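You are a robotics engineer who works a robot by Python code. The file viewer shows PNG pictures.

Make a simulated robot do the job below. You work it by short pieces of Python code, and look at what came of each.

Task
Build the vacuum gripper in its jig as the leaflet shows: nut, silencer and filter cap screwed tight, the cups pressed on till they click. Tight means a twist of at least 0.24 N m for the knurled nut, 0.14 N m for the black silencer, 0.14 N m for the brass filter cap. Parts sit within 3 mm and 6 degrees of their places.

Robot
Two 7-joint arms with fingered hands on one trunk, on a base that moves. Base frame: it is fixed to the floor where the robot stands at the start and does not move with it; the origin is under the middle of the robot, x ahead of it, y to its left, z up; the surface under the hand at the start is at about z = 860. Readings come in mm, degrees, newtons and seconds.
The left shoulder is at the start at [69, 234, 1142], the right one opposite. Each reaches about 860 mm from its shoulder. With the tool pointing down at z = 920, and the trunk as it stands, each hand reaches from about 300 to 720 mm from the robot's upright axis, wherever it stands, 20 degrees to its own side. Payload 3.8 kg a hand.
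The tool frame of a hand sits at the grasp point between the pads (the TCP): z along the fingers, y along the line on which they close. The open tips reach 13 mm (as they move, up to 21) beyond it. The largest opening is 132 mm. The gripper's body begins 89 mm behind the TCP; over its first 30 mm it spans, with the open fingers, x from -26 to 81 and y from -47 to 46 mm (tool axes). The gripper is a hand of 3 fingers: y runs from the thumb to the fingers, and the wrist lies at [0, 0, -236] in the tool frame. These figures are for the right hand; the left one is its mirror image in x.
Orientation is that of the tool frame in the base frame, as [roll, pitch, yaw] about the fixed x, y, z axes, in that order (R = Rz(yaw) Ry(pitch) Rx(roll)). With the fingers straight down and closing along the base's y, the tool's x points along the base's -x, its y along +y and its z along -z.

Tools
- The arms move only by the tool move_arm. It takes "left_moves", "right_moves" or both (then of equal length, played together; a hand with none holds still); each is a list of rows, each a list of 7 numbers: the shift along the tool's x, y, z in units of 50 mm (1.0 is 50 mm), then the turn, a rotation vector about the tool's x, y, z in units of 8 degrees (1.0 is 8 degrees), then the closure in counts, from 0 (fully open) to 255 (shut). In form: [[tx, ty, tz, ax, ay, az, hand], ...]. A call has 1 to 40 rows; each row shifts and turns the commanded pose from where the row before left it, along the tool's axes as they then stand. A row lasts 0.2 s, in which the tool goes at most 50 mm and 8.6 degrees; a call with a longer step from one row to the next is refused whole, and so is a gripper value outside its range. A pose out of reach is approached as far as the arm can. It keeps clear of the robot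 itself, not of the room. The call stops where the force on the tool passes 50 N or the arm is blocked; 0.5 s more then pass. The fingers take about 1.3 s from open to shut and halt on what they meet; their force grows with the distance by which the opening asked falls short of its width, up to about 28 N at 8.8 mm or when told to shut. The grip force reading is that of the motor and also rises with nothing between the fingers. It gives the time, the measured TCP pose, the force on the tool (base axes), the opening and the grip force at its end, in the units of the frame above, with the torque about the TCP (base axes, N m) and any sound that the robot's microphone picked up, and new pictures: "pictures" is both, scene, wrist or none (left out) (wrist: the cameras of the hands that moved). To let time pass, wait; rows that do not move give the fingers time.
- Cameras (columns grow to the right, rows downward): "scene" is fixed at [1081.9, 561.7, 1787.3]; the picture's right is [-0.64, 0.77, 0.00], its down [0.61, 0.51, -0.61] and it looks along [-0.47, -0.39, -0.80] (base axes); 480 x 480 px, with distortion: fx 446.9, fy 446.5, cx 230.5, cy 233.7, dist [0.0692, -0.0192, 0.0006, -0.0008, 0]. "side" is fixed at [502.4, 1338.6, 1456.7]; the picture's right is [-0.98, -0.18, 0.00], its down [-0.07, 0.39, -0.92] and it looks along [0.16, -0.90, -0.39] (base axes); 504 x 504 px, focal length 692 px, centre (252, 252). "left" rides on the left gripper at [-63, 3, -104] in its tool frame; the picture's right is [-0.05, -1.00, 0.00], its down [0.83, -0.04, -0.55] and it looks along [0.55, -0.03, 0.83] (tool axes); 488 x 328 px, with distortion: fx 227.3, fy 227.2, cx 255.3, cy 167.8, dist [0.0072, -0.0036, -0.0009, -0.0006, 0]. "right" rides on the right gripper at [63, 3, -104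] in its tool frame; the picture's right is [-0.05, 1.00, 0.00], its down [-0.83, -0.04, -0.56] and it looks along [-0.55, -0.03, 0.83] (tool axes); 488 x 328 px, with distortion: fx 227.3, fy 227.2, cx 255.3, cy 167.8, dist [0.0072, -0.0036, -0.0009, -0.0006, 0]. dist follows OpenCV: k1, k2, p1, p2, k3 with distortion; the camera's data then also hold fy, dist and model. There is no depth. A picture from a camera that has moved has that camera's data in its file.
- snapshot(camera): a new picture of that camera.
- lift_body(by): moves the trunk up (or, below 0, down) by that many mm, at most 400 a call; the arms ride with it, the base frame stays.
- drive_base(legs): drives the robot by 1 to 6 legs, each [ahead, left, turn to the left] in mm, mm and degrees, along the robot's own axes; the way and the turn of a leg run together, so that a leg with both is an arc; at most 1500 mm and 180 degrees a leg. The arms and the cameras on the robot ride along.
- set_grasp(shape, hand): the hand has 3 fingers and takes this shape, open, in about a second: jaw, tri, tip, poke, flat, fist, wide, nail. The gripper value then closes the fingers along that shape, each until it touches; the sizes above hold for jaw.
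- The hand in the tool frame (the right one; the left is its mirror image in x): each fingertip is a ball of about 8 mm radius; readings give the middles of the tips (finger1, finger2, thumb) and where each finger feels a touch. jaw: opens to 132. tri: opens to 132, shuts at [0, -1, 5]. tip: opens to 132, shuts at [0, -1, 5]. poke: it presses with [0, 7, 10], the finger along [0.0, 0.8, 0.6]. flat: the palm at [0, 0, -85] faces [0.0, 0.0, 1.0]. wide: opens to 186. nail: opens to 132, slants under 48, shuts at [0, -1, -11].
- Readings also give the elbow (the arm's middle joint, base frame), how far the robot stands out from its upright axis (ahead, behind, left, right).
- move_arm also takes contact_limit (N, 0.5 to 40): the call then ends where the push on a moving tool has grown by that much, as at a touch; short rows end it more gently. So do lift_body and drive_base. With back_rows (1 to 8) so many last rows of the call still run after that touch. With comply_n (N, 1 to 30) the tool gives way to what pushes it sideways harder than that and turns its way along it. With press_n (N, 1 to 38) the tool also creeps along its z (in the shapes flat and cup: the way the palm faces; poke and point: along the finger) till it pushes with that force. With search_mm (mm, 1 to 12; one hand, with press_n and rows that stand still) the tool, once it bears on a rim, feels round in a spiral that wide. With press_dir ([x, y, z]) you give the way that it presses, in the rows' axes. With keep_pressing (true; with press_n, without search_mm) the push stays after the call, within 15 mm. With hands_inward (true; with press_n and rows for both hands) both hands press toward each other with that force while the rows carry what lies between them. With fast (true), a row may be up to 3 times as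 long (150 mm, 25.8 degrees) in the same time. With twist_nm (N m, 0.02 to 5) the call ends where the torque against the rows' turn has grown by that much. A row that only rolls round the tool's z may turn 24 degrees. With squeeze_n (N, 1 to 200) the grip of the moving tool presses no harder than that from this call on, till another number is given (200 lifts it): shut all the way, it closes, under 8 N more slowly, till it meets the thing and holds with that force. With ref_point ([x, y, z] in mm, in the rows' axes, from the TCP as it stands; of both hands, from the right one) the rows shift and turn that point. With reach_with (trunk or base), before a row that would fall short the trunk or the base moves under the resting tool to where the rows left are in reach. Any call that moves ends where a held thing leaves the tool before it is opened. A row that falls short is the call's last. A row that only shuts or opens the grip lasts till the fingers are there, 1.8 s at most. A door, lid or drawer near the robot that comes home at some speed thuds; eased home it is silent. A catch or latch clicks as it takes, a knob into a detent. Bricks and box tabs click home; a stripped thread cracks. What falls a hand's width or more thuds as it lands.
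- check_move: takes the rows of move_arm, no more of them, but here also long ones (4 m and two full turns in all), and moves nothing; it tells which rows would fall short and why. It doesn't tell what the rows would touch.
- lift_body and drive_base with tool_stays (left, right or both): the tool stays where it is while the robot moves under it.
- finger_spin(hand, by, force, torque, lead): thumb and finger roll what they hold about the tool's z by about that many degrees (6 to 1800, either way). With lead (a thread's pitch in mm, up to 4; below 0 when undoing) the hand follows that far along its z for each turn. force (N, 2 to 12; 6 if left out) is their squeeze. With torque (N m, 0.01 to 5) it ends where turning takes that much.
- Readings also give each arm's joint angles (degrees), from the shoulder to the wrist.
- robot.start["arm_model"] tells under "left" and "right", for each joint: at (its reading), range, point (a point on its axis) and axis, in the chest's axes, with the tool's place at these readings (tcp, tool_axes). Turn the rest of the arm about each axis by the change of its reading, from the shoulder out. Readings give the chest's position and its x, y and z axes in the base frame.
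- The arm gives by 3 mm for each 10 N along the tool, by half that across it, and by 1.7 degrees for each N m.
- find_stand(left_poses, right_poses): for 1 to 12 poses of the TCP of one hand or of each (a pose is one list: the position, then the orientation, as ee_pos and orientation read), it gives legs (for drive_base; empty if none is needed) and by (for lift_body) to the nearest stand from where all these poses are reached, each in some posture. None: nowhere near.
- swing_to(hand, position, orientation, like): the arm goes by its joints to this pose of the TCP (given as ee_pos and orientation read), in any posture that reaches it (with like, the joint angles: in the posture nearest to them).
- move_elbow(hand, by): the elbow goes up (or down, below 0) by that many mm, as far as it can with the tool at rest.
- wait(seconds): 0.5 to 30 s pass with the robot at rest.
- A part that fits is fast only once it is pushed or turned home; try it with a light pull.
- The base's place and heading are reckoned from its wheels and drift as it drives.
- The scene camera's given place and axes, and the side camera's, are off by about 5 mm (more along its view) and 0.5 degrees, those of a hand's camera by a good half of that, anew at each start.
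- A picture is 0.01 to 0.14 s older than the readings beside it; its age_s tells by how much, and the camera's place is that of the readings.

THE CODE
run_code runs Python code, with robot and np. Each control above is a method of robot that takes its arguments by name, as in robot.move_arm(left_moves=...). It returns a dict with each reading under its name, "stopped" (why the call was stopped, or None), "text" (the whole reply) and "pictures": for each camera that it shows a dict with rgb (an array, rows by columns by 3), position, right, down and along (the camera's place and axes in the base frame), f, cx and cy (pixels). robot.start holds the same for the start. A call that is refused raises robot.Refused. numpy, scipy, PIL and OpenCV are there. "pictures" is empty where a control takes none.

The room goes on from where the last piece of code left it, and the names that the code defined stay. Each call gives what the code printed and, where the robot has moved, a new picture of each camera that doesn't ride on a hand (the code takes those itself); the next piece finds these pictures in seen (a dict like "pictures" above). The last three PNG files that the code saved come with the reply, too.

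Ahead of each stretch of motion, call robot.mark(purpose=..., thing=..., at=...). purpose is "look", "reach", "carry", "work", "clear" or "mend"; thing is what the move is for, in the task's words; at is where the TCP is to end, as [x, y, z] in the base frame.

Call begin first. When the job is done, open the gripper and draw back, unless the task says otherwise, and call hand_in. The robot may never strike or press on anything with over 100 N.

Request:
begin()

```text
The code runs in /workdir/runs/start0.
clock: 0.0
left_ee_pos: [513.6, 266.7, 1134.3]
left_orientation: [-180.0, 0.0, -180.0]
left_ft_force: [0.0, -0.3, -0.4]
left_moment: [-0.02, 0.0, 0.02]
left_gripper_width: 132.1
left_grip_force: 0.0
left_shape: jaw
left_fingertips: [[-11.5, 73.5, 4.5], [11.5, 73.4, 5.3], [0.1, -74.6, 4.2]]
left_joint angles: [118.2, 71.1, -64.2, 83.8, -73.9, 112.7, -45.8]
left_elbow: [300.0, 435.1, 1250.1]
right_ee_pos: [281.5, -117.1, 1106.9]
right_orientation: [179.8, 0.0, 180.0]
right_ft_force: [-0.1, 0.2, 0.1]
right_moment: [0.01, 0.0, 0.0]
right_gripper_width: 132.1
right_grip_force: 0.0
right_shape: jaw
right_fingertips: [[12.5, 73.7, 5.6], [-12.3, 73.5, 5.5], [-0.1, -75.5, 3.6]]
right_joint angles: [119.9, 63.5, -49.0, 130.5, 127.7, -103.1, 12.7]
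right_elbow: [319.0, -402.5, 1259.4]
trunk travel left (down, up): [-425.0, 57.0]
robot x, y, heading: [-1.4, -1.0, 0.0]
stands out: [601.0, 280.0, 504.0, 473.0]
chest position: [23.4, 0.4, 1128.0]
chest axes: [[0.9395, 0.0, -0.3425], [0.0, 1.0, 0.0], [0.3425, 0.0, 0.9395]]
at 0 s; pictures: scene, side
```

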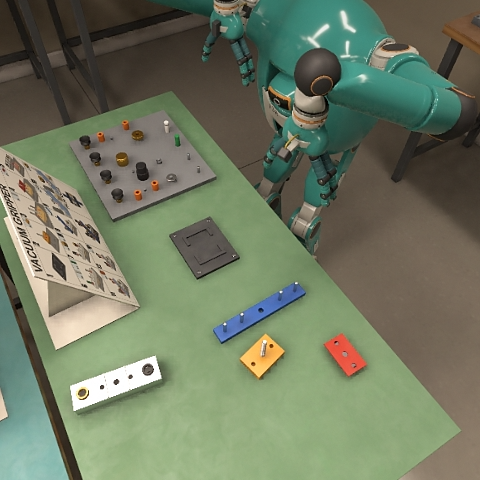

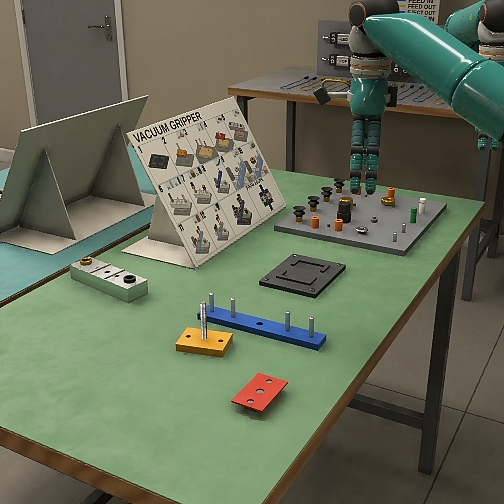

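```python
from PIL import Image
import cv2
print(robot.start.keys())
print(robot.start['arm_model'])
P={}
for c in ['scene','side','left','right']:
    r=robot.snapshot(camera=c)
    print(r.keys() if c=='scene' else '')
    p=r['pictures'][c]; P[c]=p
    print({k:v for k,v in p.items() if k!='rgb'})
Image.fromarray(P['left']['rgb']).resize((976,656),Image.LANCZOS).save('l.png')
Image.fromarray(P['right']['rgb']).resize((976,656),Image.LANCZOS).save('r.png')
Image.fromarray(P['side']['rgb'][85:275,115:305]).resize((1140,1140),Image.LANCZOS).save('s.png')
```

```text
dict_keys(['stopped', 'text', 'clock', 'left_ee_pos', 'left_orientation', 'left_ft_force', 'left_moment', 'left_gripper_width', 'left_grip_force', 'left_shape', 'left_fingertips', 'left_joint angles', 'left_elbow', 'right_ee_pos', 'right_orientation', 'right_ft_force', 'right_moment', 'right_gripper_width', 'right_grip_force', 'right_shape', 'right_fingertips', 'right_joint angles', 'right_elbow', 'trunk travel left (down, up)', 'robot x, y, heading', 'stands out', 'chest position', 'chest axes', 'pictures', 'arm_model'])
{'left': {'at': [118.2, 71.11, -64.23, 83.82, -73.9, 112.68, -45.8], 'range': [[-66.0, 170.0], [-23.0, 147.0], [-147.0, 147.0], [2.0, 144.0], [-164.0, 164.0], [-115.0, 115.0], [-172.0, 172.0]], 'point': [[20.0, 173.9, 0.0], [38.0, 234.0, 28.7], [88.2, 300.8, 77.5], [218.2, 435.1, 207.3], [278.7, 396.5, 276.5], [377.7, 266.4, 395.7], [396.6, 266.4, 344.1]], 'axis': [[0.0, -0.9553, -0.2955], [-0.4725, -0.2605, 0.842], [-0.5189, -0.6899, -0.5047], [0.7352, -0.059, -0.6753], [-0.4894, 0.643, -0.5891], [0.6544, 0.7173, 0.2392], [-0.343, -0.0003, 0.9393]], 'slides': [False, False, False, False, False, False, False], 'tcp': [458.8, 266.4, 173.7], 'tool_axes': [[-0.9393, -0.0006, -0.343], [-0.0006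, 1.0, 0.0001], [0.343, 0.0003, -0.9393]]}, 'right': {'at': [119.94, 63.5, -49.01, 130.48, 127.67, -103.08, 12.71], 'range': [[-66.0, 170.0], [-23.0, 147.0], [-147.0, 147.0], [2.0, 144.0], [-164.0, 164.0], [-115.0, 115.0], [-172.0, 172.0]], 'point': [[20.0, -173.9, 0.0], [37.7, -233.9, 29.2], [95.6, -290.8, 81.7], [235.0, -401.7, 223.5], [224.8, -310.1, 261.6], [168.6, -117.8, 290.2], [187.4, -117.7, 238.5]], 'axis': [[0.0, -0.9553, 0.2955], [0.499, -0.2561, -0.8279], [0.5986, -0.5889, 0.543], [-0.7877, -0.3096, 0.5326], [-0.2778, 0.9502, 0.1413], [0.9166, 0.2182, 0.335], [0.3429, 0.0018, -0.9394]], 'slides': [False, False, False, False, False, False, False], 'tcp': [249.6, -117.4, 68.2], 'tool_axes': [[-0.9394, 0.0019, -0.3429], [0.0012, 1.0, 0.0024], [0.3429, 0.0018, -0.9394]]}}
dict_keys(['stopped', 'text', 'taken', 'pictures'])
{'position': array([1081.9,  561.7, 1787.3]), 'right': array([-0.6408,  0.7677,  0.    ]), 'down': array([ 0.6107,  0.5098, -0.6059]), 'along': array([-0.4652, -0.3883, -0.7955]), 'f': 446.9, 'cx': 230.5, 'cy': 233.7, 'fy': 446.5, 'dist': array([ 0.0692, -0.0192,  0.0006, -0.0008,  0.    ]), 'model': 'radial', 'age_s': 0.04}

{'position': array([ 502.4, 1338.6, 1456.7]), 'right': array([-0.9843, -0.1767,  0.    ]), 'down': array([-0.0698,  0.3886, -0.9188]), 'along': array([ 0.1623, -0.9043, -0.3948]), 'f': 692.4, 'cx': 252.0, 'cy': 252.0, 'age_s': 0.036}

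{'position': array([ 575.7,  268.8, 1239.2]), 'right': array([ 5.290e-02, -9.986e-01, -9.000e-04]), 'down': array([-0.83  , -0.0444,  0.556 ]), 'along': array([-0.5553, -0.0287, -0.8311]), 'f': 227.3, 'cx': 255.3, 'cy': 167.8, 'fy': 227.2, 'dist': array([ 0.0072, -0.0036, -0.0009, -0.0006,  0.    ]), 'model': 'radial', 'age_s': 0.042}

{'position': array([ 217.8, -112.9, 1211.5]), 'right': array([0.0533, 0.9985, 0.0015]), 'down': array([ 0.8305, -0.0452,  0.5552]), 'along': array([ 0.5545, -0.0283, -0.8317]), 'f': 227.3, 'cx': 255.3, 'cy': 167.8, 'fy': 227.2, 'dist': array([ 0.0072, -0.0036, -0.0009, -0.0006,  0.    ]), 'model': 'radial', 'age_s': 0.041}
at 0 s; pictures: l.png, r.png, s.png
```

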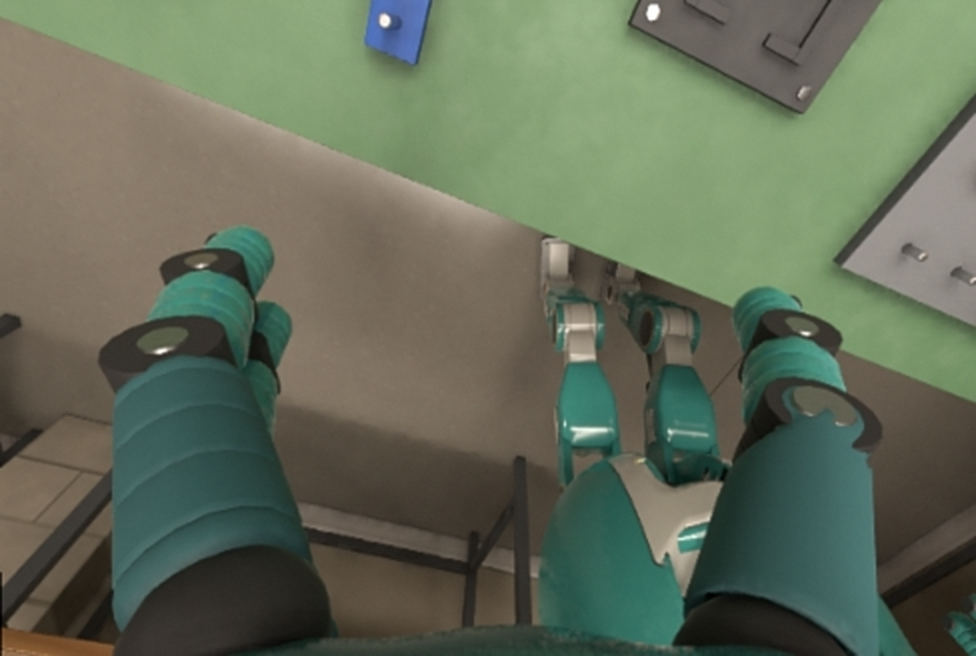

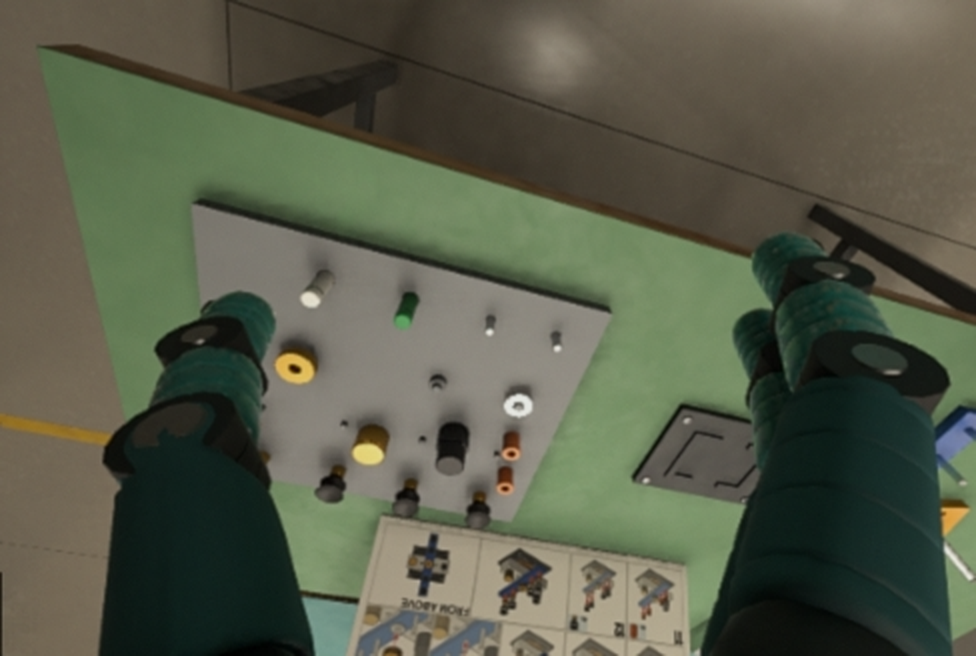

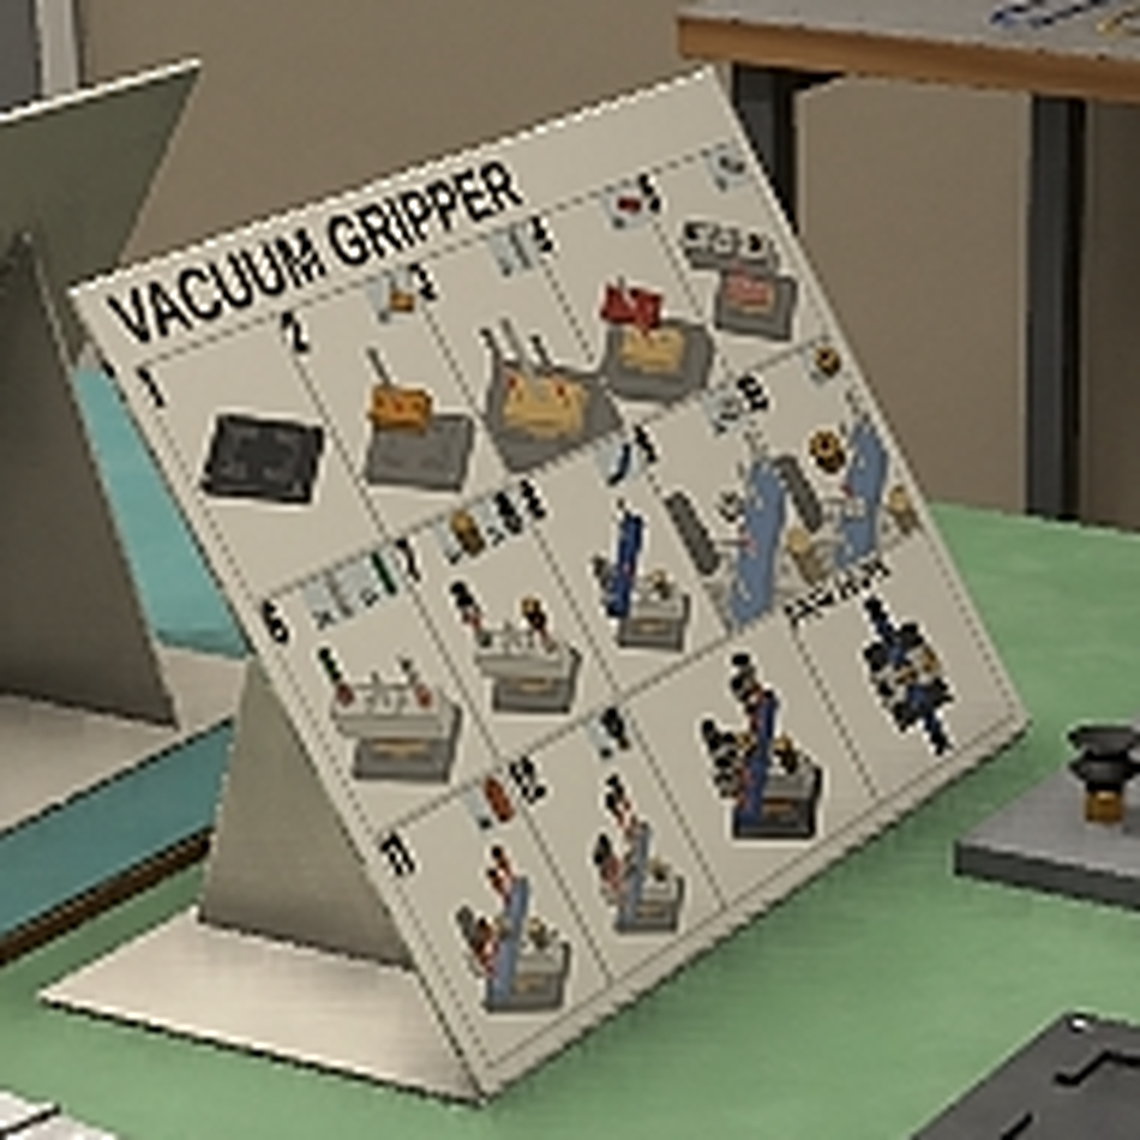

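```python
from scipy.spatial.transform import Rotation as Rot
np.set_printoptions(precision=2,suppress=True,linewidth=160)
def Kd(p):
    K=np.array([[p['f'],0,p['cx']],[0,p.get('fy',p['f']),p['cy']],[0,0,1.]])
    return K,np.array(p.get('dist',np.zeros(5)),float)
def Rc(p): 
    M=np.array([p['right'],p['down'],p['along']],float).T
    U,_,V=np.linalg.svd(M); return U@V
def ray(p,u,v):
    K,d=Kd(p)
    x=cv2.undistortPoints(np.array([[[u,v]]],float),K,d)[0,0]
    r=Rc(p)@np.array([x[0],x[1],1.]); return np.array(p['position'],float),r/np.linalg.norm(r)
def onz(p,u,v,z):
    o,r=ray(p,u,v); return o+r*(z-o[2])/r[2]
def proj(p,X):
    K,d=Kd(p); X=np.atleast_2d(np.array(X,float))
    Xc=(X-p['position'])@Rc(p)
    return cv2.projectPoints(Xc,np.zeros(3),np.zeros(3),K,d)[0].reshape(-1,2)
def tri(obs):
    A=np.zeros((3,3));b=np.zeros(3);L=[]
    for p,u,v in obs:
        o,r=ray(p,u,v);M=np.eye(3)-np.outer(r,r);A+=M;b+=M@o;L.append((o,M))
    X=np.linalg.solve(A,b); return X,[round(float(np.linalg.norm(M@(X-o))),2) for o,M in L]
def crop(p,x0,y0,x1,y1,s,name,grid=True,gain=1.0):
    from PIL import ImageDraw
    a=p['rgb'] if isinstance(p,dict) else p
    a=np.clip(a[y0:y1,x0:x1].astype(float)*gain,0,255).astype(np.uint8)
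    im=Image.fromarray(a).resize((a.shape[1]*s,a.shape[0]*s),Image.BICUBIC)
    if grid:
        d=ImageDraw.Draw(im); st=10 if s>=5 else 20
        for x in range((x0//st+1)*st,x1,st):
            X=(x-x0+.5)*s; d.line([X,0,X,8],fill=(255,255,0)); d.text((X-8,9),str(x),fill=(255,255,0))
        for y in range((y0//st+1)*st,y1,st):
            Y=(y-y0+.5)*s; d.line([0,Y,8,Y],fill=(255,255,0)); d.text((10,Y-5),str(y),fill=(255,255,0))
    im.save(name); return im
def avg(cam,n=6):
    ps=[robot.snapshot(camera=cam)['pictures'][cam] for i in range(n)]
    p=dict(ps[-1]); p['rgb']=np.mean([q['rgb'].astype(float) for q in ps],0).round().astype(np.uint8); return p
for c in P: P[c]=avg(c)
P0=dict(P)
crop(P['scene'],60,100,250,290,6,'a.png');crop(P['side'],250,170,460,305,6,'b.png');crop(P['side'],60,240,340,420,4,'c.png')
```

```text
at 0 s; pictures: a.png, b.png, c.png
```

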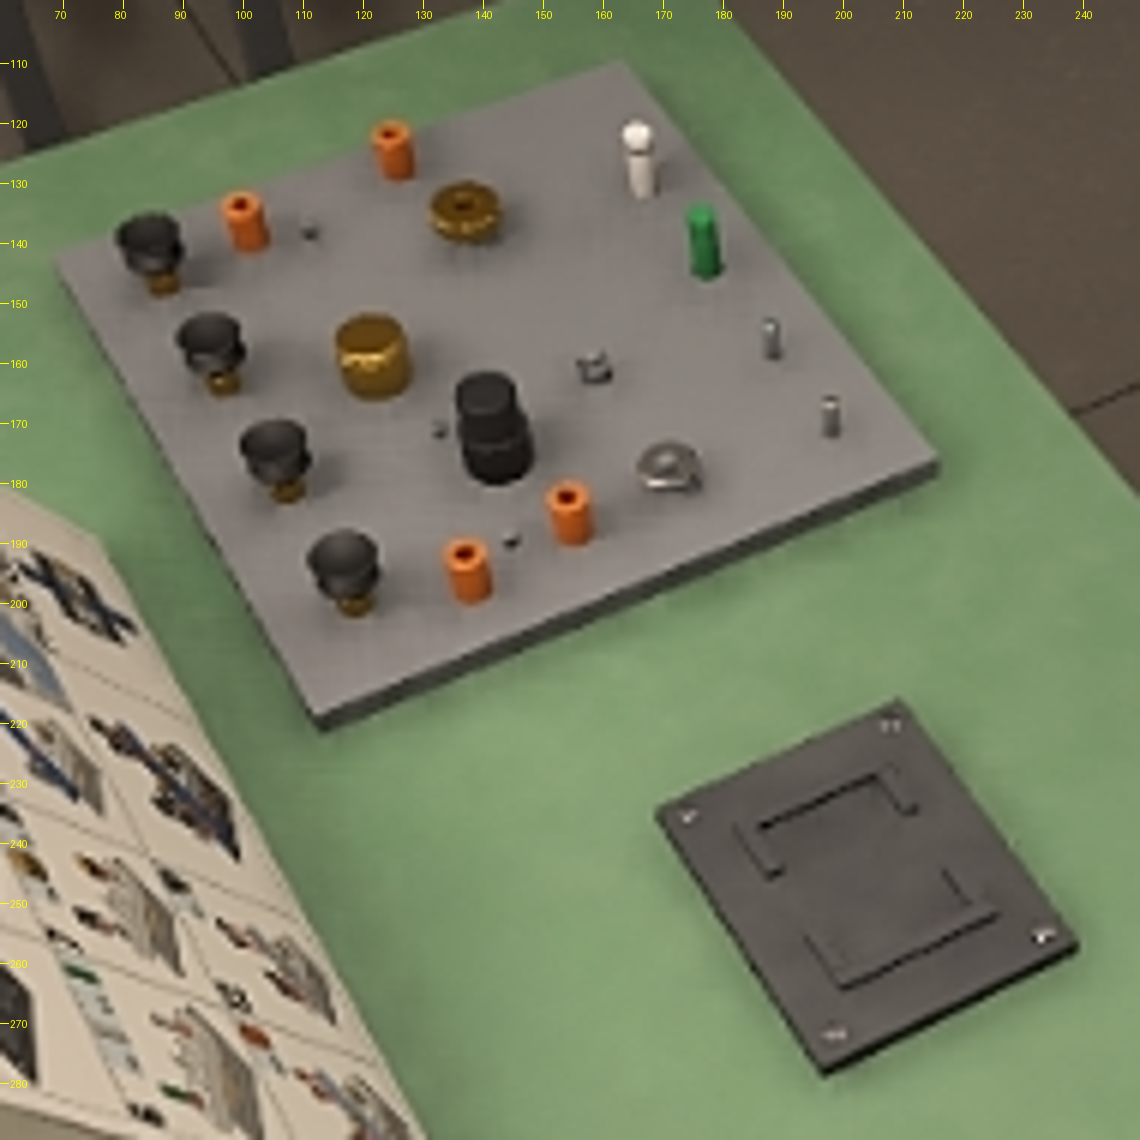

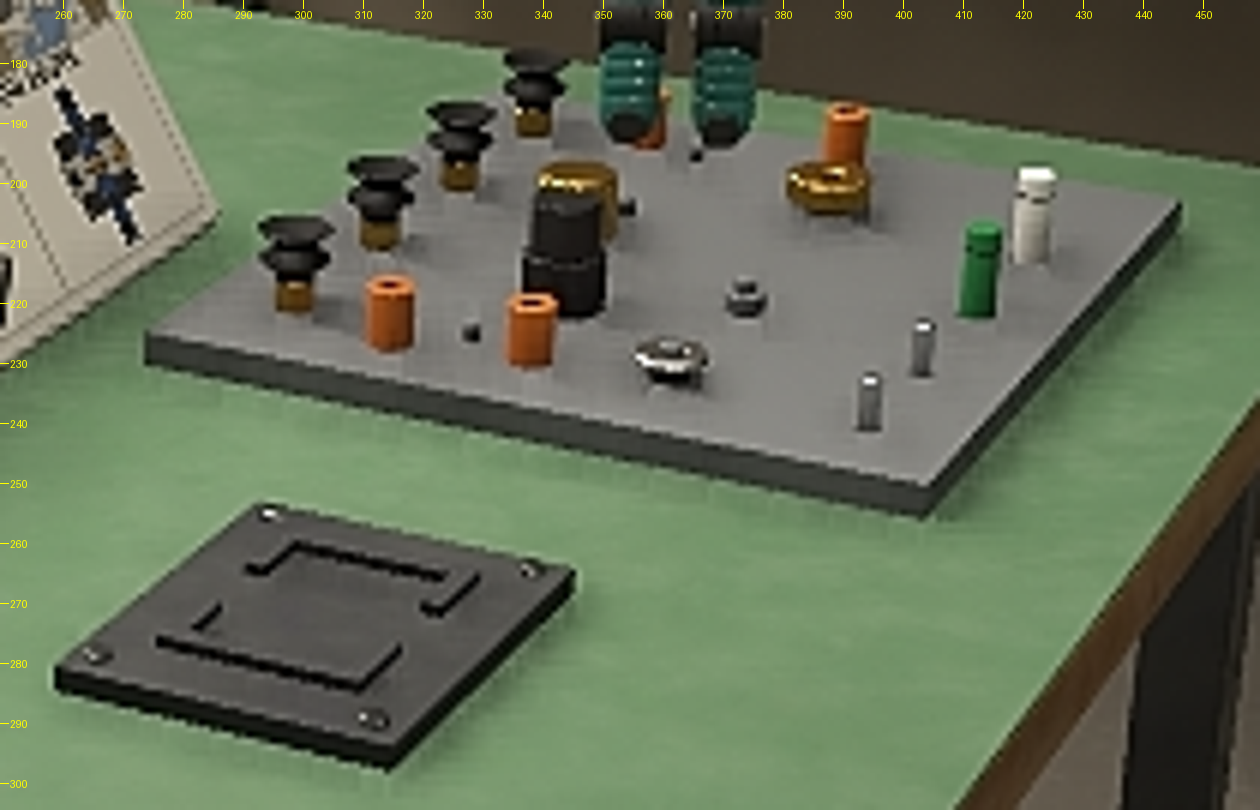

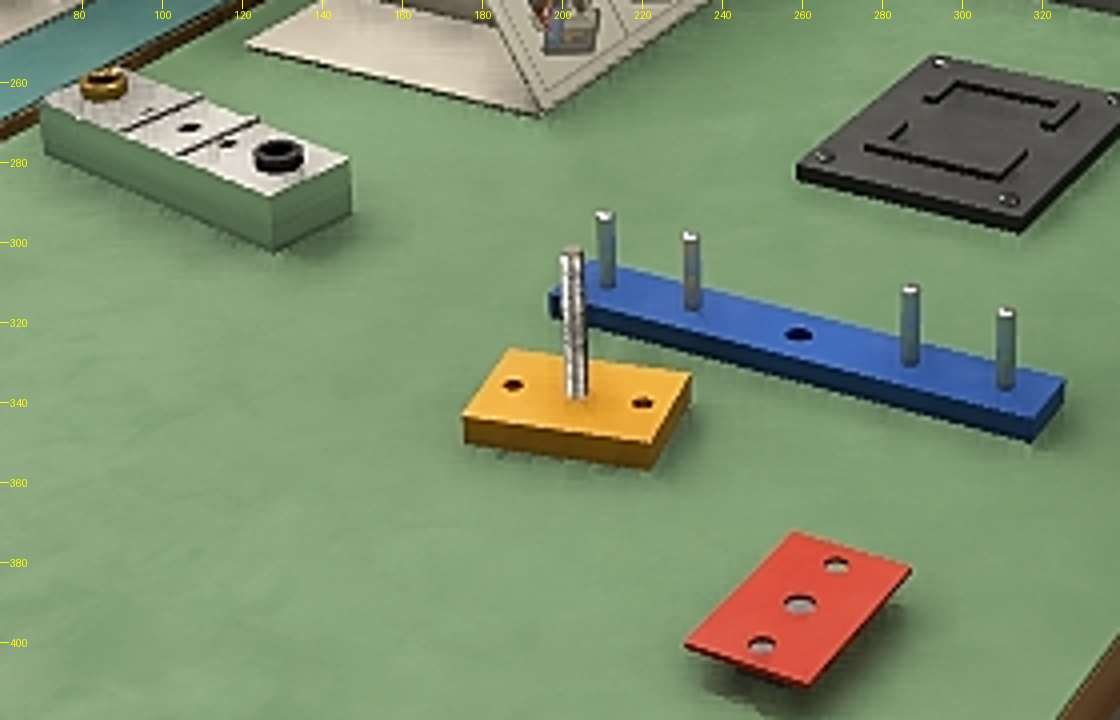

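```python
crop(P['scene'],200,270,380,390,7,'a.png');crop(P['scene'],60,345,180,420,9,'b.png');crop(P['right'],90,90,320,280,6,'c.png')
S,D=P['scene'],P['side']
for n,a,b in [('jigA',(208.8,216),(345,264)),('jigB',(238.5,256),(314,292.5)),('jigC',(196.5,277),(259,280)),('jigD',(168.5,234.5),(293,253)),
 ('tray1',(215.5,175.5),(404,250)),('tray2',(112.5,218),(274,224.5)),('tray3',(163,109.5),(446,202)),('white',(165.5,121.5),(422,198)),('green',(176.2,134.5),(413.3,207)),
 ('d1',(187.8,153.5),(403.3,223)),('d2',(197.7,166.3),(394.5,232)),('leafBL',(138,307),(195,268)),('leafBR',(76,189),(286,204))]:
    print(n,*tri([(S,*a),(D,*b)]))
```

```text
jigA [542.42  36.5  877.04] [1.12, 1.12]
jigB [591.94 177.96 877.62] [1.44, 1.44]
jigC [702.39 138.95 875.92] [1.78, 1.78]
jigD [653.93  -1.97 876.6 ] [1.11, 1.11]
tray1 [423.3  -43.41 883.55] [1.05, 1.05]
tray2 [ 714.19 -144.11  884.85] [3.28, 3.28]
tray3 [ 314.46 -358.19  889.84] [0.93, 0.93]
white [ 379.45 -277.32  923.81] [1.31, 1.31]
green [ 401.23 -212.74  922.84] [2.11, 2.11]
d1 [ 424.44 -146.54  905.92] [1.19, 1.19]
d2 [444.07 -90.59 904.83] [1.36, 1.36]
leafBL [843.77  86.73 866.89] [2.41, 2.41]
leafBR [ 707.37 -300.52  881.32] [2.89, 2.89]
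at 0 s; pictures: a.png, b.png, c.png
```

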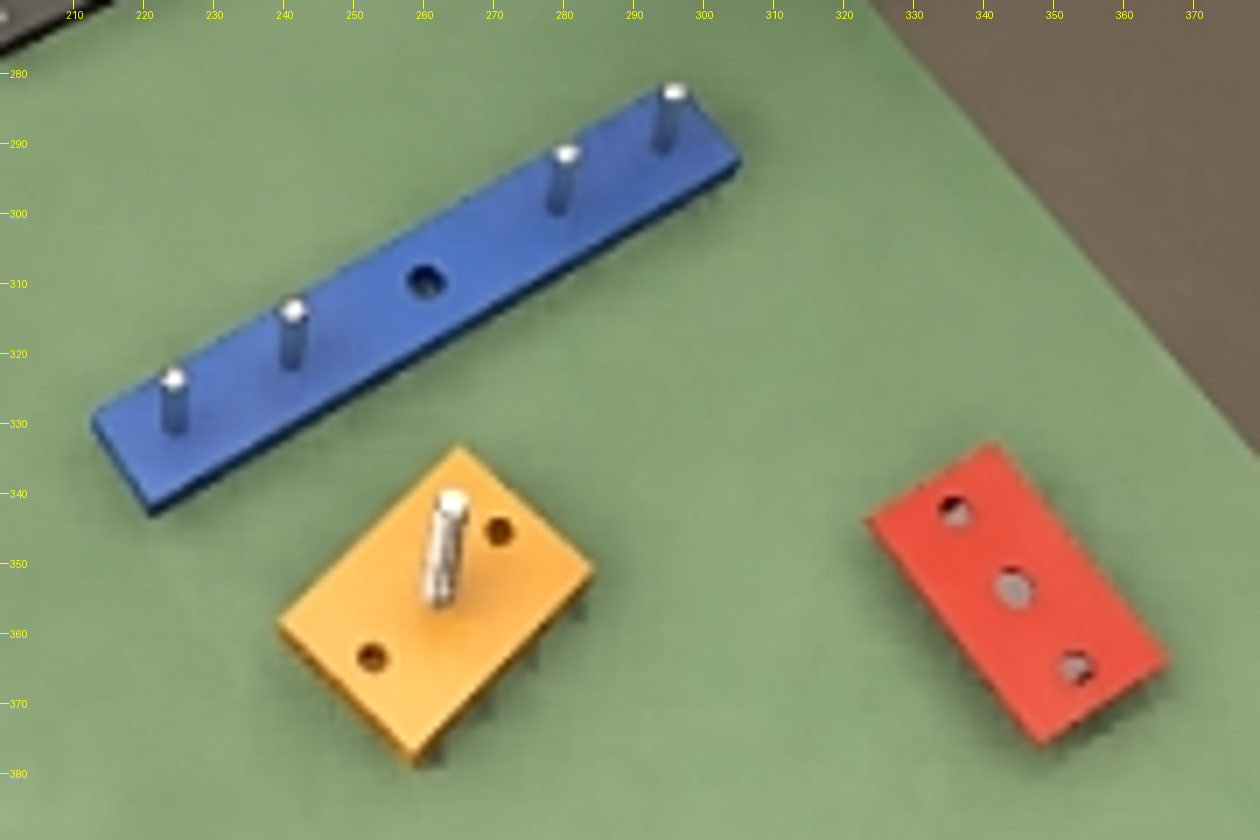

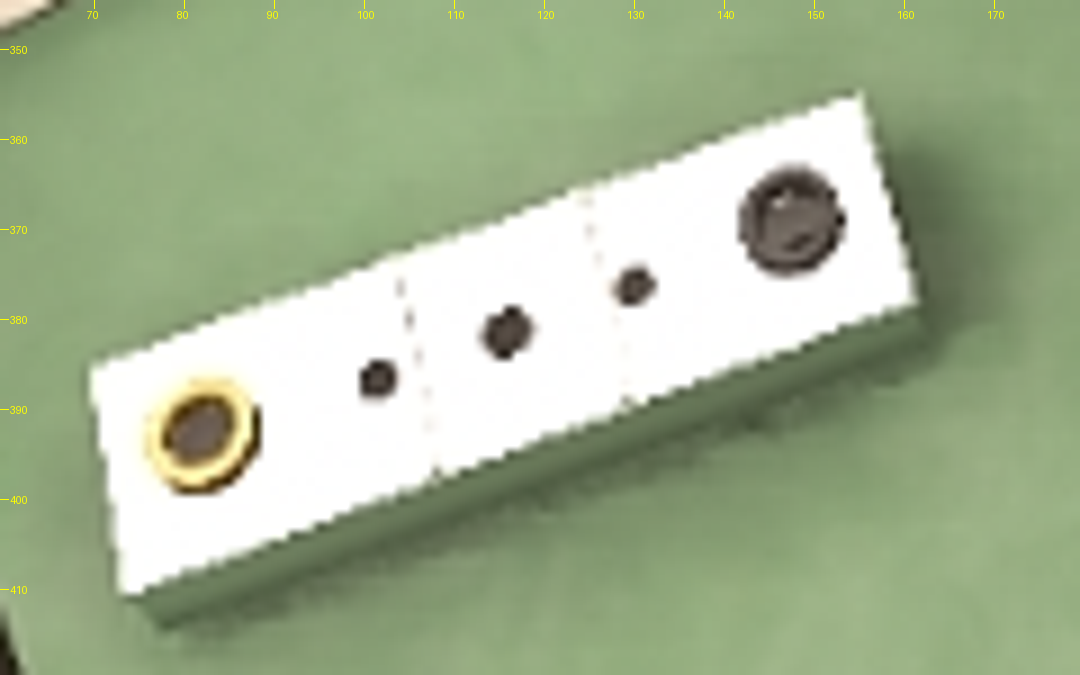

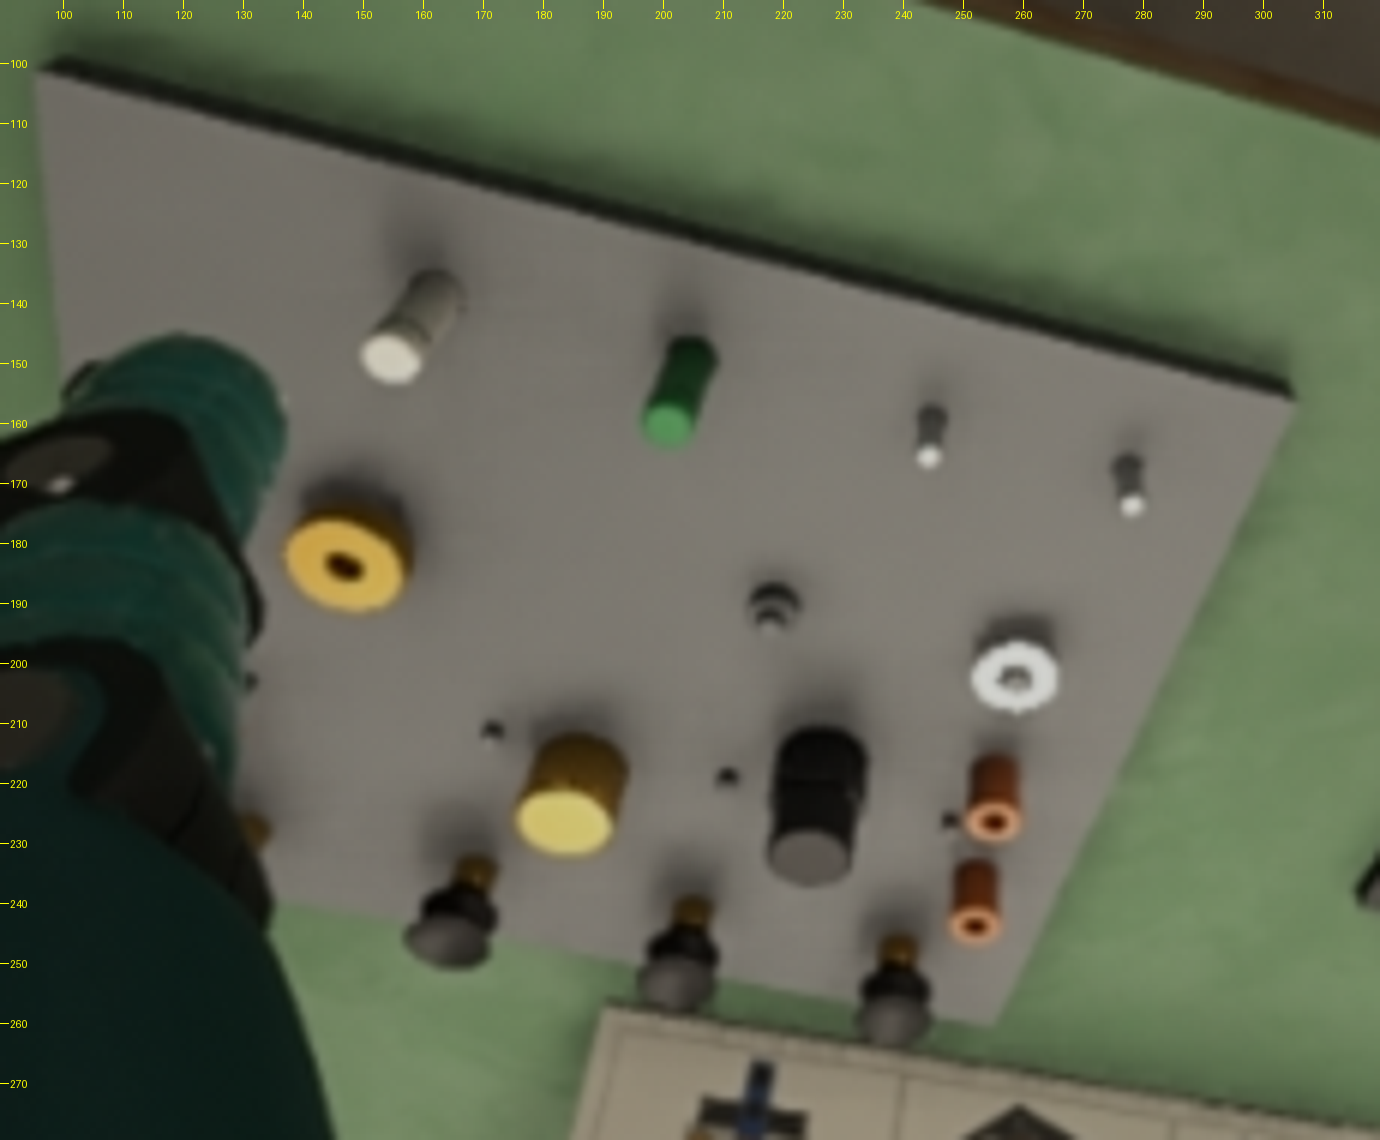

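```python
Rr,Ll=P['right'],P['left']
def T(n,**k):
    m={'S':S,'D':D,'R':Rr,'L':Ll}
    X,e=tri([(m[c],*uv) for c,uv in k.items()]); print(n,X,e); return X
T('tray1',S=(215.5,175.5),R=(305.5,156)); T('tray1',D=(404,250),R=(305.5,156))
T('tray3',S=(163,109.5),R=(95,101)); T('tray3',D=(446,202),R=(95,101))
T('white',S=(165.5,121.5),D=(422,198),R=(154.5,149))
T('green',S=(176.2,134.5),D=(413.3,207),R=(200.7,160.2))
T('d1',S=(187.8,153.5),D=(403.3,223),R=(244.2,165.5))
T('d2',S=(197.7,166.3),D=(394.5,232),R=(278.2,173.6))
T('nut',S=(136.7,133.6),D=(387.5,198.5),R=(146.7,183.6))
T('washer',S=(171,177),D=(361.3,228),R=(258.6,202.1))
T('cap',S=(121.2,156),D=(345.5,198.5),R=(183.3,226.5))
T('sil',S=(140.3,165),D=(343.7,203.5),R=(224.3,232.4))
T('sp1',S=(154,182),D=(338,219.7),R=(255.2,226.3))
T('sp2',S=(137,191.5),D=(314.5,216.7),R=(251.9,243.7))
T('sp3',S=(99.7,133.3),D=(356,185));T('sp4',S=(124.3,121.5),D=(390.8,187.6))
T('cup1',S=(116.5,192.5),D=(298.7,207),R=(238.5,259.5))
T('cup2',S=(105,173.5),D=(313.2,197),R=(202,253.3))
T('cup3',S=(94.2,155.3),D=(326.2,188),R=(164,246.3))
T('cup4',S=(84,138.5),D=(338.6,179.3))
T('bar p1',S=(295.7,282.5),D=(311,317));T('bar p2',S=(280.3,291.5),D=(287,311.2));T('bar p3',S=(241.4,313.7),D=(232.2,298));T('bar p4',S=(224.3,323.6),D=(210.5,292.7))
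T('bar hole',S=(260.2,309.6),D=(259,322.8))
T('bar c',S=(305.3,292.3),D=(317.5,344));T('bar c',S=(220.8,341.7),D=(196.3,313))
T('stud',S=(264,341.2),D=(202.3,302));T('yh1',S=(270.6,345.3),D=(220,340));T('yh2',S=(252.5,363.3),D=(187.6,335.5))
T('yc',S=(265,333),D=(232.5,332.8));T('yc',S=(284.6,350.7),D=(222.5,350));T('yc',S=(258,377),D=(175,343));T('yc',S=(239,358.5),D=(186.5,326.5))
T('rh',S=(335.8,342.5),D=(268.3,380.3));T('rh',S=(344.2,353.5),D=(259.3,390.3));T('rh',S=(353.2,364.8),D=(249.7,400.3))
T('rc',S=(341.5,332.5),D=(287.6,381.5));T('rc',S=(366.7,364),D=(261.3,410));T('rc',S=(348.2,376),D=(230.3,400.5));T('rc',S=(322.7,343.5),D=(257.7,372))
T('wb brass',S=(81.8,392.3),D=(85.3,259));T('wb black',S=(147.5,369),D=(129,277));T('wb hole',S=(115.8,381.4),D=(106.6,271.2))
T('wc',S=(155.2,354.5),D=(146.8,279));T('wc',S=(161.3,378),D=(127.5,288.5));T('wc',S=(73,410.5),D=(69.5,265))
for uv in [(172,91),(460,430),(316,258)]: print(onz(S,*uv,862))
for uv in [(0,145),(41,280),(138,307)]: print(ray(S,*uv))
T('leafTL',S=(6,217),D=(126.5,133)); T('leafTR',S=(1,146),D=(234,96))
```

```text
tray1 [419.96 -41.35 882.84] [3.54, 3.54]
tray1 [421.45 -38.99 882.74] [3.26, 3.26]
tray3 [ 310.43 -356.03  884.2 ] [6.33, 6.33]
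tray3 [ 311.56 -346.76  890.35] [5.24, 5.24]
white [ 377.26 -274.07  921.63] [4.85, 3.86, 7.93]
green [ 399.35 -209.26  921.45] [4.89, 3.58, 6.99]
d1 [ 422.43 -144.52  904.52] [3.29, 3.12, 5.6]
d2 [442.01 -88.9  903.48] [3.04, 3.17, 5.23]
nut [ 456.09 -320.18  900.02] [5.19, 4.27, 8.18]
washer [ 513.73 -124.71  893.34] [2.93, 3.56, 5.54]
cap [ 556.94 -275.26  909.14] [4.45, 4.58, 7.07]
sil [ 557.72 -192.66  925.9 ] [4.91, 3.89, 6.32]
sp1 [ 566.23 -134.64  906.35] [4.41, 3.98, 6.45]
sp2 [ 619.84 -144.29  906.09] [4.41, 4.42, 6.63]
sp3 [ 537.2  -392.46  913.39] [4.56, 4.56]
sp4 [ 450.99 -381.55  912.79] [1.77, 1.77]
cup1 [ 660.62 -175.96  914.9 ] [3.86, 4.34, 6.87]
cup2 [ 634.29 -251.42  915.49] [3.96, 4.46, 7.21]
cup3 [ 608.03 -326.58  915.8 ] [5.37, 5.12, 8.46]
cup4 [ 584.21 -401.13  922.09] [2.68, 2.68]
bar p1 [583.17 337.72 912.02] [0.92, 0.92]
bar p2 [624.47 324.71 911.97] [0.91, 0.91]
bar p3 [723.51 292.85 911.97] [1.57, 1.57]
bar p4 [765.   279.63 912.04] [1.69, 1.69]
bar hole [673.75 308.13 876.49] [1.63, 1.63]
bar c [569.41 360.32 875.49] [0.55, 0.55]
bar c [788.94 289.48 874.87] [2.1, 2.1]
stud [754.87 375.44 943.58] [1.9, 1.9]
yh1 [726.87 376.89 876.76] [1.63, 1.63]
yh2 [782.87 371.56 876.52] [1.86, 1.86]
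yc [711.73 350.51 876.7 ] [1.27, 1.27]
yc [716.68 406.45 876.23] [1.07, 1.07]
yc [797.48 397.44 875.54] [1.47, 1.47]
yc [792.72 343.32 876.74] [1.51, 1.51]
rh [631.21 479.6  877.1 ] [0.94, 0.94]
rh [640.34 505.83 876.07] [0.88, 0.88]
rh [649.57 532.59 876.2 ] [0.91, 0.91]
rc [602.89 476.76 876.39] [0.78, 0.78]
rc [629.82 552.77 876.45] [0.59, 0.59]
rc [676.58 536.77 875.53] [1.15, 1.15]
rc [650.71 459.33 876.26] [0.84, 0.84]
wb brass [1047.62  158.2   902.2 ] [3.07, 3.07]
wb black [935.29 221.87 901.48] [2.21, 2.21]
wb hole [991.76 189.47 894.42] [3.08, 3.08]
wc [903.95 209.93 894.88] [3.15, 3.15]
wc [928.43 252.81 892.79] [1.64, 1.64]
wc [1078.74  166.95  890.32] [2.69, 2.69]
[ 198.88 -434.7   862.  ]
[621.78 749.8  862.  ]
[462.69 322.58 862.  ]
(array([1081.9,  561.7, 1787.3]), array([-0.23, -0.77, -0.6 ]))
(array([1081.9,  561.7, 1787.3]), array([-0.12, -0.6 , -0.79]))
(array([1081.9,  561.7, 1787.3]), array([-0.23, -0.45, -0.87]))
leafTL [ 980.05  -46.62 1140.79] [49.46, 49.46]
leafTR [ 834.74 -261.24 1150.33] [3.01, 3.01]
at 0 s; pictures: none, as the robot has not moved
```

```python
def Rdown(yaw): return Rot.from_euler('xyz',[180,0,yaw],degrees=True)
def pose(x,y,z,yaw): return [x,y,z,180,0,yaw]
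Lp=[pose(755,375,875,-5),pose(640,506,880,71-180),pose(674,308,875,-18),pose(622,88,890,-19),pose(622,88,960,-109)]
Rp=[pose(442,-89,905,161),pose(584,-401,910,161),pose(660,-176,910,161),pose(451,-381,910,161),pose(622,88,990,161),pose(712,57,990,161)]
for name,kw in [('noblock',dict(left_poses=Lp,right_poses=Rp)),('block',dict(left_poses=Lp+[pose(992,189,880,-30)],right_poses=Rp)),('blockonly',dict(left_poses=[pose(992,189,880,-30),pose(622,88,960,-109)]))]:
    try:
        r=robot.find_stand(**kw); print(name,r['text'])
    except Exception as e: print(name,e)
```

```text
noblock legs: [[225.0, 150.0, 0.0], [0.0, 0.0, -15.0]]
by: 0.0
block legs: None
by: None
blockonly legs: [[300.0, 150.0, 0.0], [0.0, 0.0, -30.0]]
by: 0.0
at 0 s; pictures: scene, side
```

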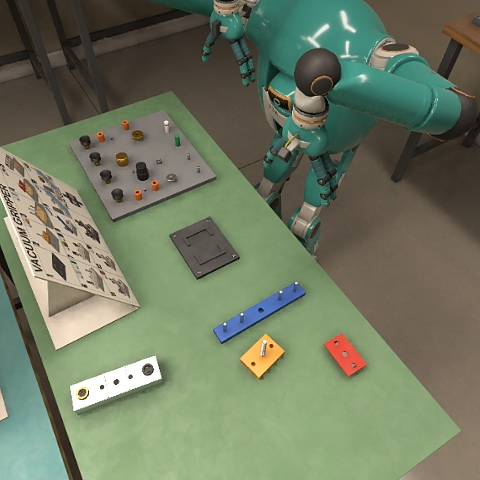

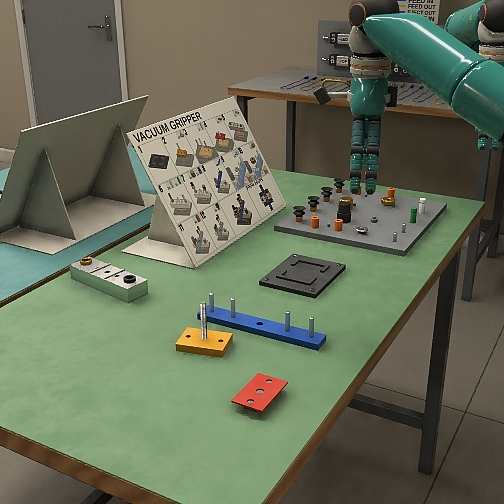

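```python
from scipy.optimize import least_squares
AM=robot.start['arm_model']
def fk_chest(h,q,all_=False):
    m=AM[h]; R=np.eye(3); t=np.zeros(3); pts=[]
    for i in range(7):
        a=np.array(m['axis'][i]);a/=np.linalg.norm(a);p=np.array(m['point'][i])
        pts.append(R@p+t)
        Ri=Rot.from_rotvec(a*np.radians(q[i]-m['at'][i])).as_matrix()
        t=t+R@(p-Ri@p); R=R@Ri
    T=R@np.array(m['tcp'])+t; Rt=R@np.array(m['tool_axes']).T
    return (T,Rt,np.array(pts)) if all_ else (T,Rt)
st=robot.start
C0=np.array(st['chest position']);CA0=np.array(st['chest axes']).T
for h in ['left','right']:
    T_,R_,pts=fk_chest(h,st[h+'_joint angles'],True); print(C0+CA0@T_, (CA0@R_), C0+pts@CA0.T)
def rows_to(p0,R0,p1,R1,g,n=None):
    dp=np.array(p1,float)-p0; rv=(R0.inv()*R1).as_rotvec()
    if n is None: n=max(1,int(np.ceil(max(np.linalg.norm(dp)/45,np.degrees(np.linalg.norm(rv))/8))))
    rows=[];R=R0
    for i in range(n):
        rows.append(list(R.inv().apply(dp/n)/50)+list(np.degrees(rv/n)/8)+[g]); R=R*Rot.from_rotvec(rv/n)
    return rows
p0=np.array(st['left_ee_pos']);R0=Rot.from_euler('xyz',st['left_orientation'],degrees=True)
for x in [600,650,700,750,800,850]:
    r=robot.check_move(left_moves=rows_to(p0,R0,[x,234,880],R0,0,1)); print(x,r['text'])
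```

```text
[ 513.94  266.76 1134.2 ] [[-1. -0.  0.]
 [-0.  1.  0.]
 [-0.  0. -1.]] [[  42.19  174.3  1121.15]
 [  68.93  234.4  1141.95]
 [ 132.82  301.19 1170.6 ]
 [ 299.43  435.46 1248.03]
 [ 379.96  396.88 1292.37]
 [ 513.77  266.82 1370.55]
 [ 513.86  266.8  1315.6 ]]
[ 281.1  -117.18 1106.4 ] [[-1.  0. -0.]
 [ 0.  1.  0.]
 [ 0.  0. -1.]] [[  42.19 -173.5  1121.15]
 [  68.82 -233.5  1142.51]
 [ 141.21 -290.42 1171.96]
 [ 320.78 -401.35 1257.33]
 [ 324.25 -309.74 1296.6 ]
 [ 281.24 -117.44 1342.71]
 [ 281.15 -117.37 1287.7 ]]
600 every row is in reach
left fingertips at the last pose, as now bent (base frame): [[612.0, 308.0, 875.0], [588.0, 308.0, 875.0], [600.0, 159.0, 876.0]]
650 every row is in reach
left fingertips at the last pose, as now bent (base frame): [[662.0, 308.0, 875.0], [638.0, 308.0, 875.0], [650.0, 159.0, 876.0]]
700 left hand would fall short: row 1 (row 1: the arm is stretched; short by 11.0 mm and 0.0 degrees; the last pose is in reach with the trunk moved by -50.0 mm; with reach_with the robot looks for a place from which the rows are in reach)
left fingertips at the last pose, as now bent (base frame): [[712.0, 308.0, 875.0], [688.0, 308.0, 875.0], [700.0, 159.0, 876.0]]
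750 left hand would fall short: row 1 (row 1: the arm is stretched; short by 83.0 mm and 0.0 degrees; no clear posture reaches the last pose from here; it does with the base 100.0 mm ahead and 0.0 to the left and the trunk moved by -150.0; it does with the tool turned by [0.0, -30.0, 0.0] degrees about the base axes; with reach_with the robot looks for a place from which the rows are in reach)
left fingertips at the last pose, as now bent (base frame): [[762.0, 308.0, 875.0], [738.0, 308.0, 875.0], [750.0, 159.0, 876.0]]
800 left hand would fall short: row 1 (row 1: the arm is stretched; short by 148.0 mm and 0.0 degrees; no clear posture reaches the last pose from here; it does with the base 200.0 mm ahead and 0.0 to the left; with reach_with the robot looks for a place from which the rows are in reach)
left fingertips at the last pose, as now bent (base frame): [[812.0, 308.0, 875.0], [788.0, 308.0, 875.0], [800.0, 159.0, 876.0]]
850 left hand would fall short: row 1 (row 1: the arm is stretched; short by 207.0 mm and 0.0 degrees; no clear posture reaches the last pose from here; it does with the base 200.0 mm ahead and 0.0 to the left and the trunk moved by -150.0; with reach_with the robot looks for a place from which the rows are in reach)
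left fingertips at the last pose, as now bent (base frame): [[862.0, 308.0, 875.0], [838.0, 308.0, 875.0], [850.0, 159.0, 876.0]]
at 0 s; pictures: scene, side
```

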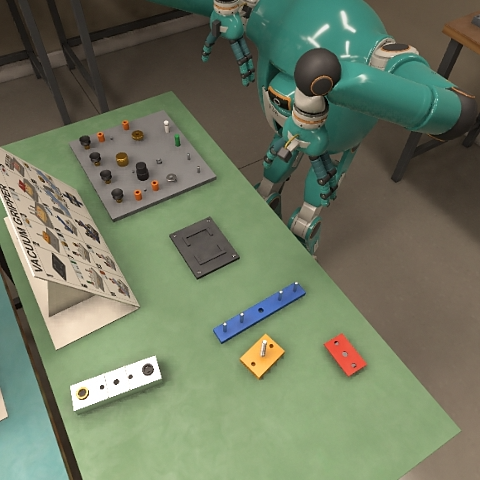

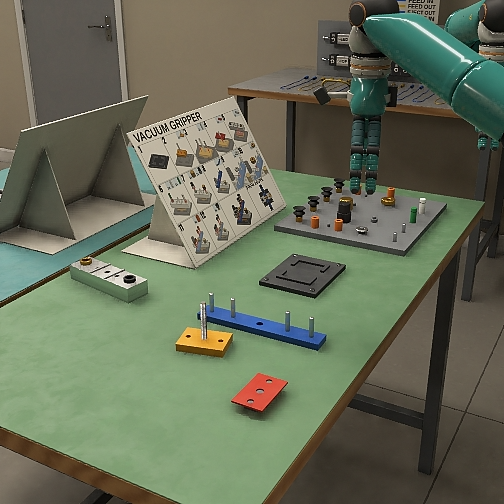

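```python
crop(P['scene'],220,40,400,280,5,'a.png',gain=1.3);crop(P['left'],230,100,420,328,5,'b.png',gain=1.3)
```

```text
at 0 s; pictures: a.png, b.png
```

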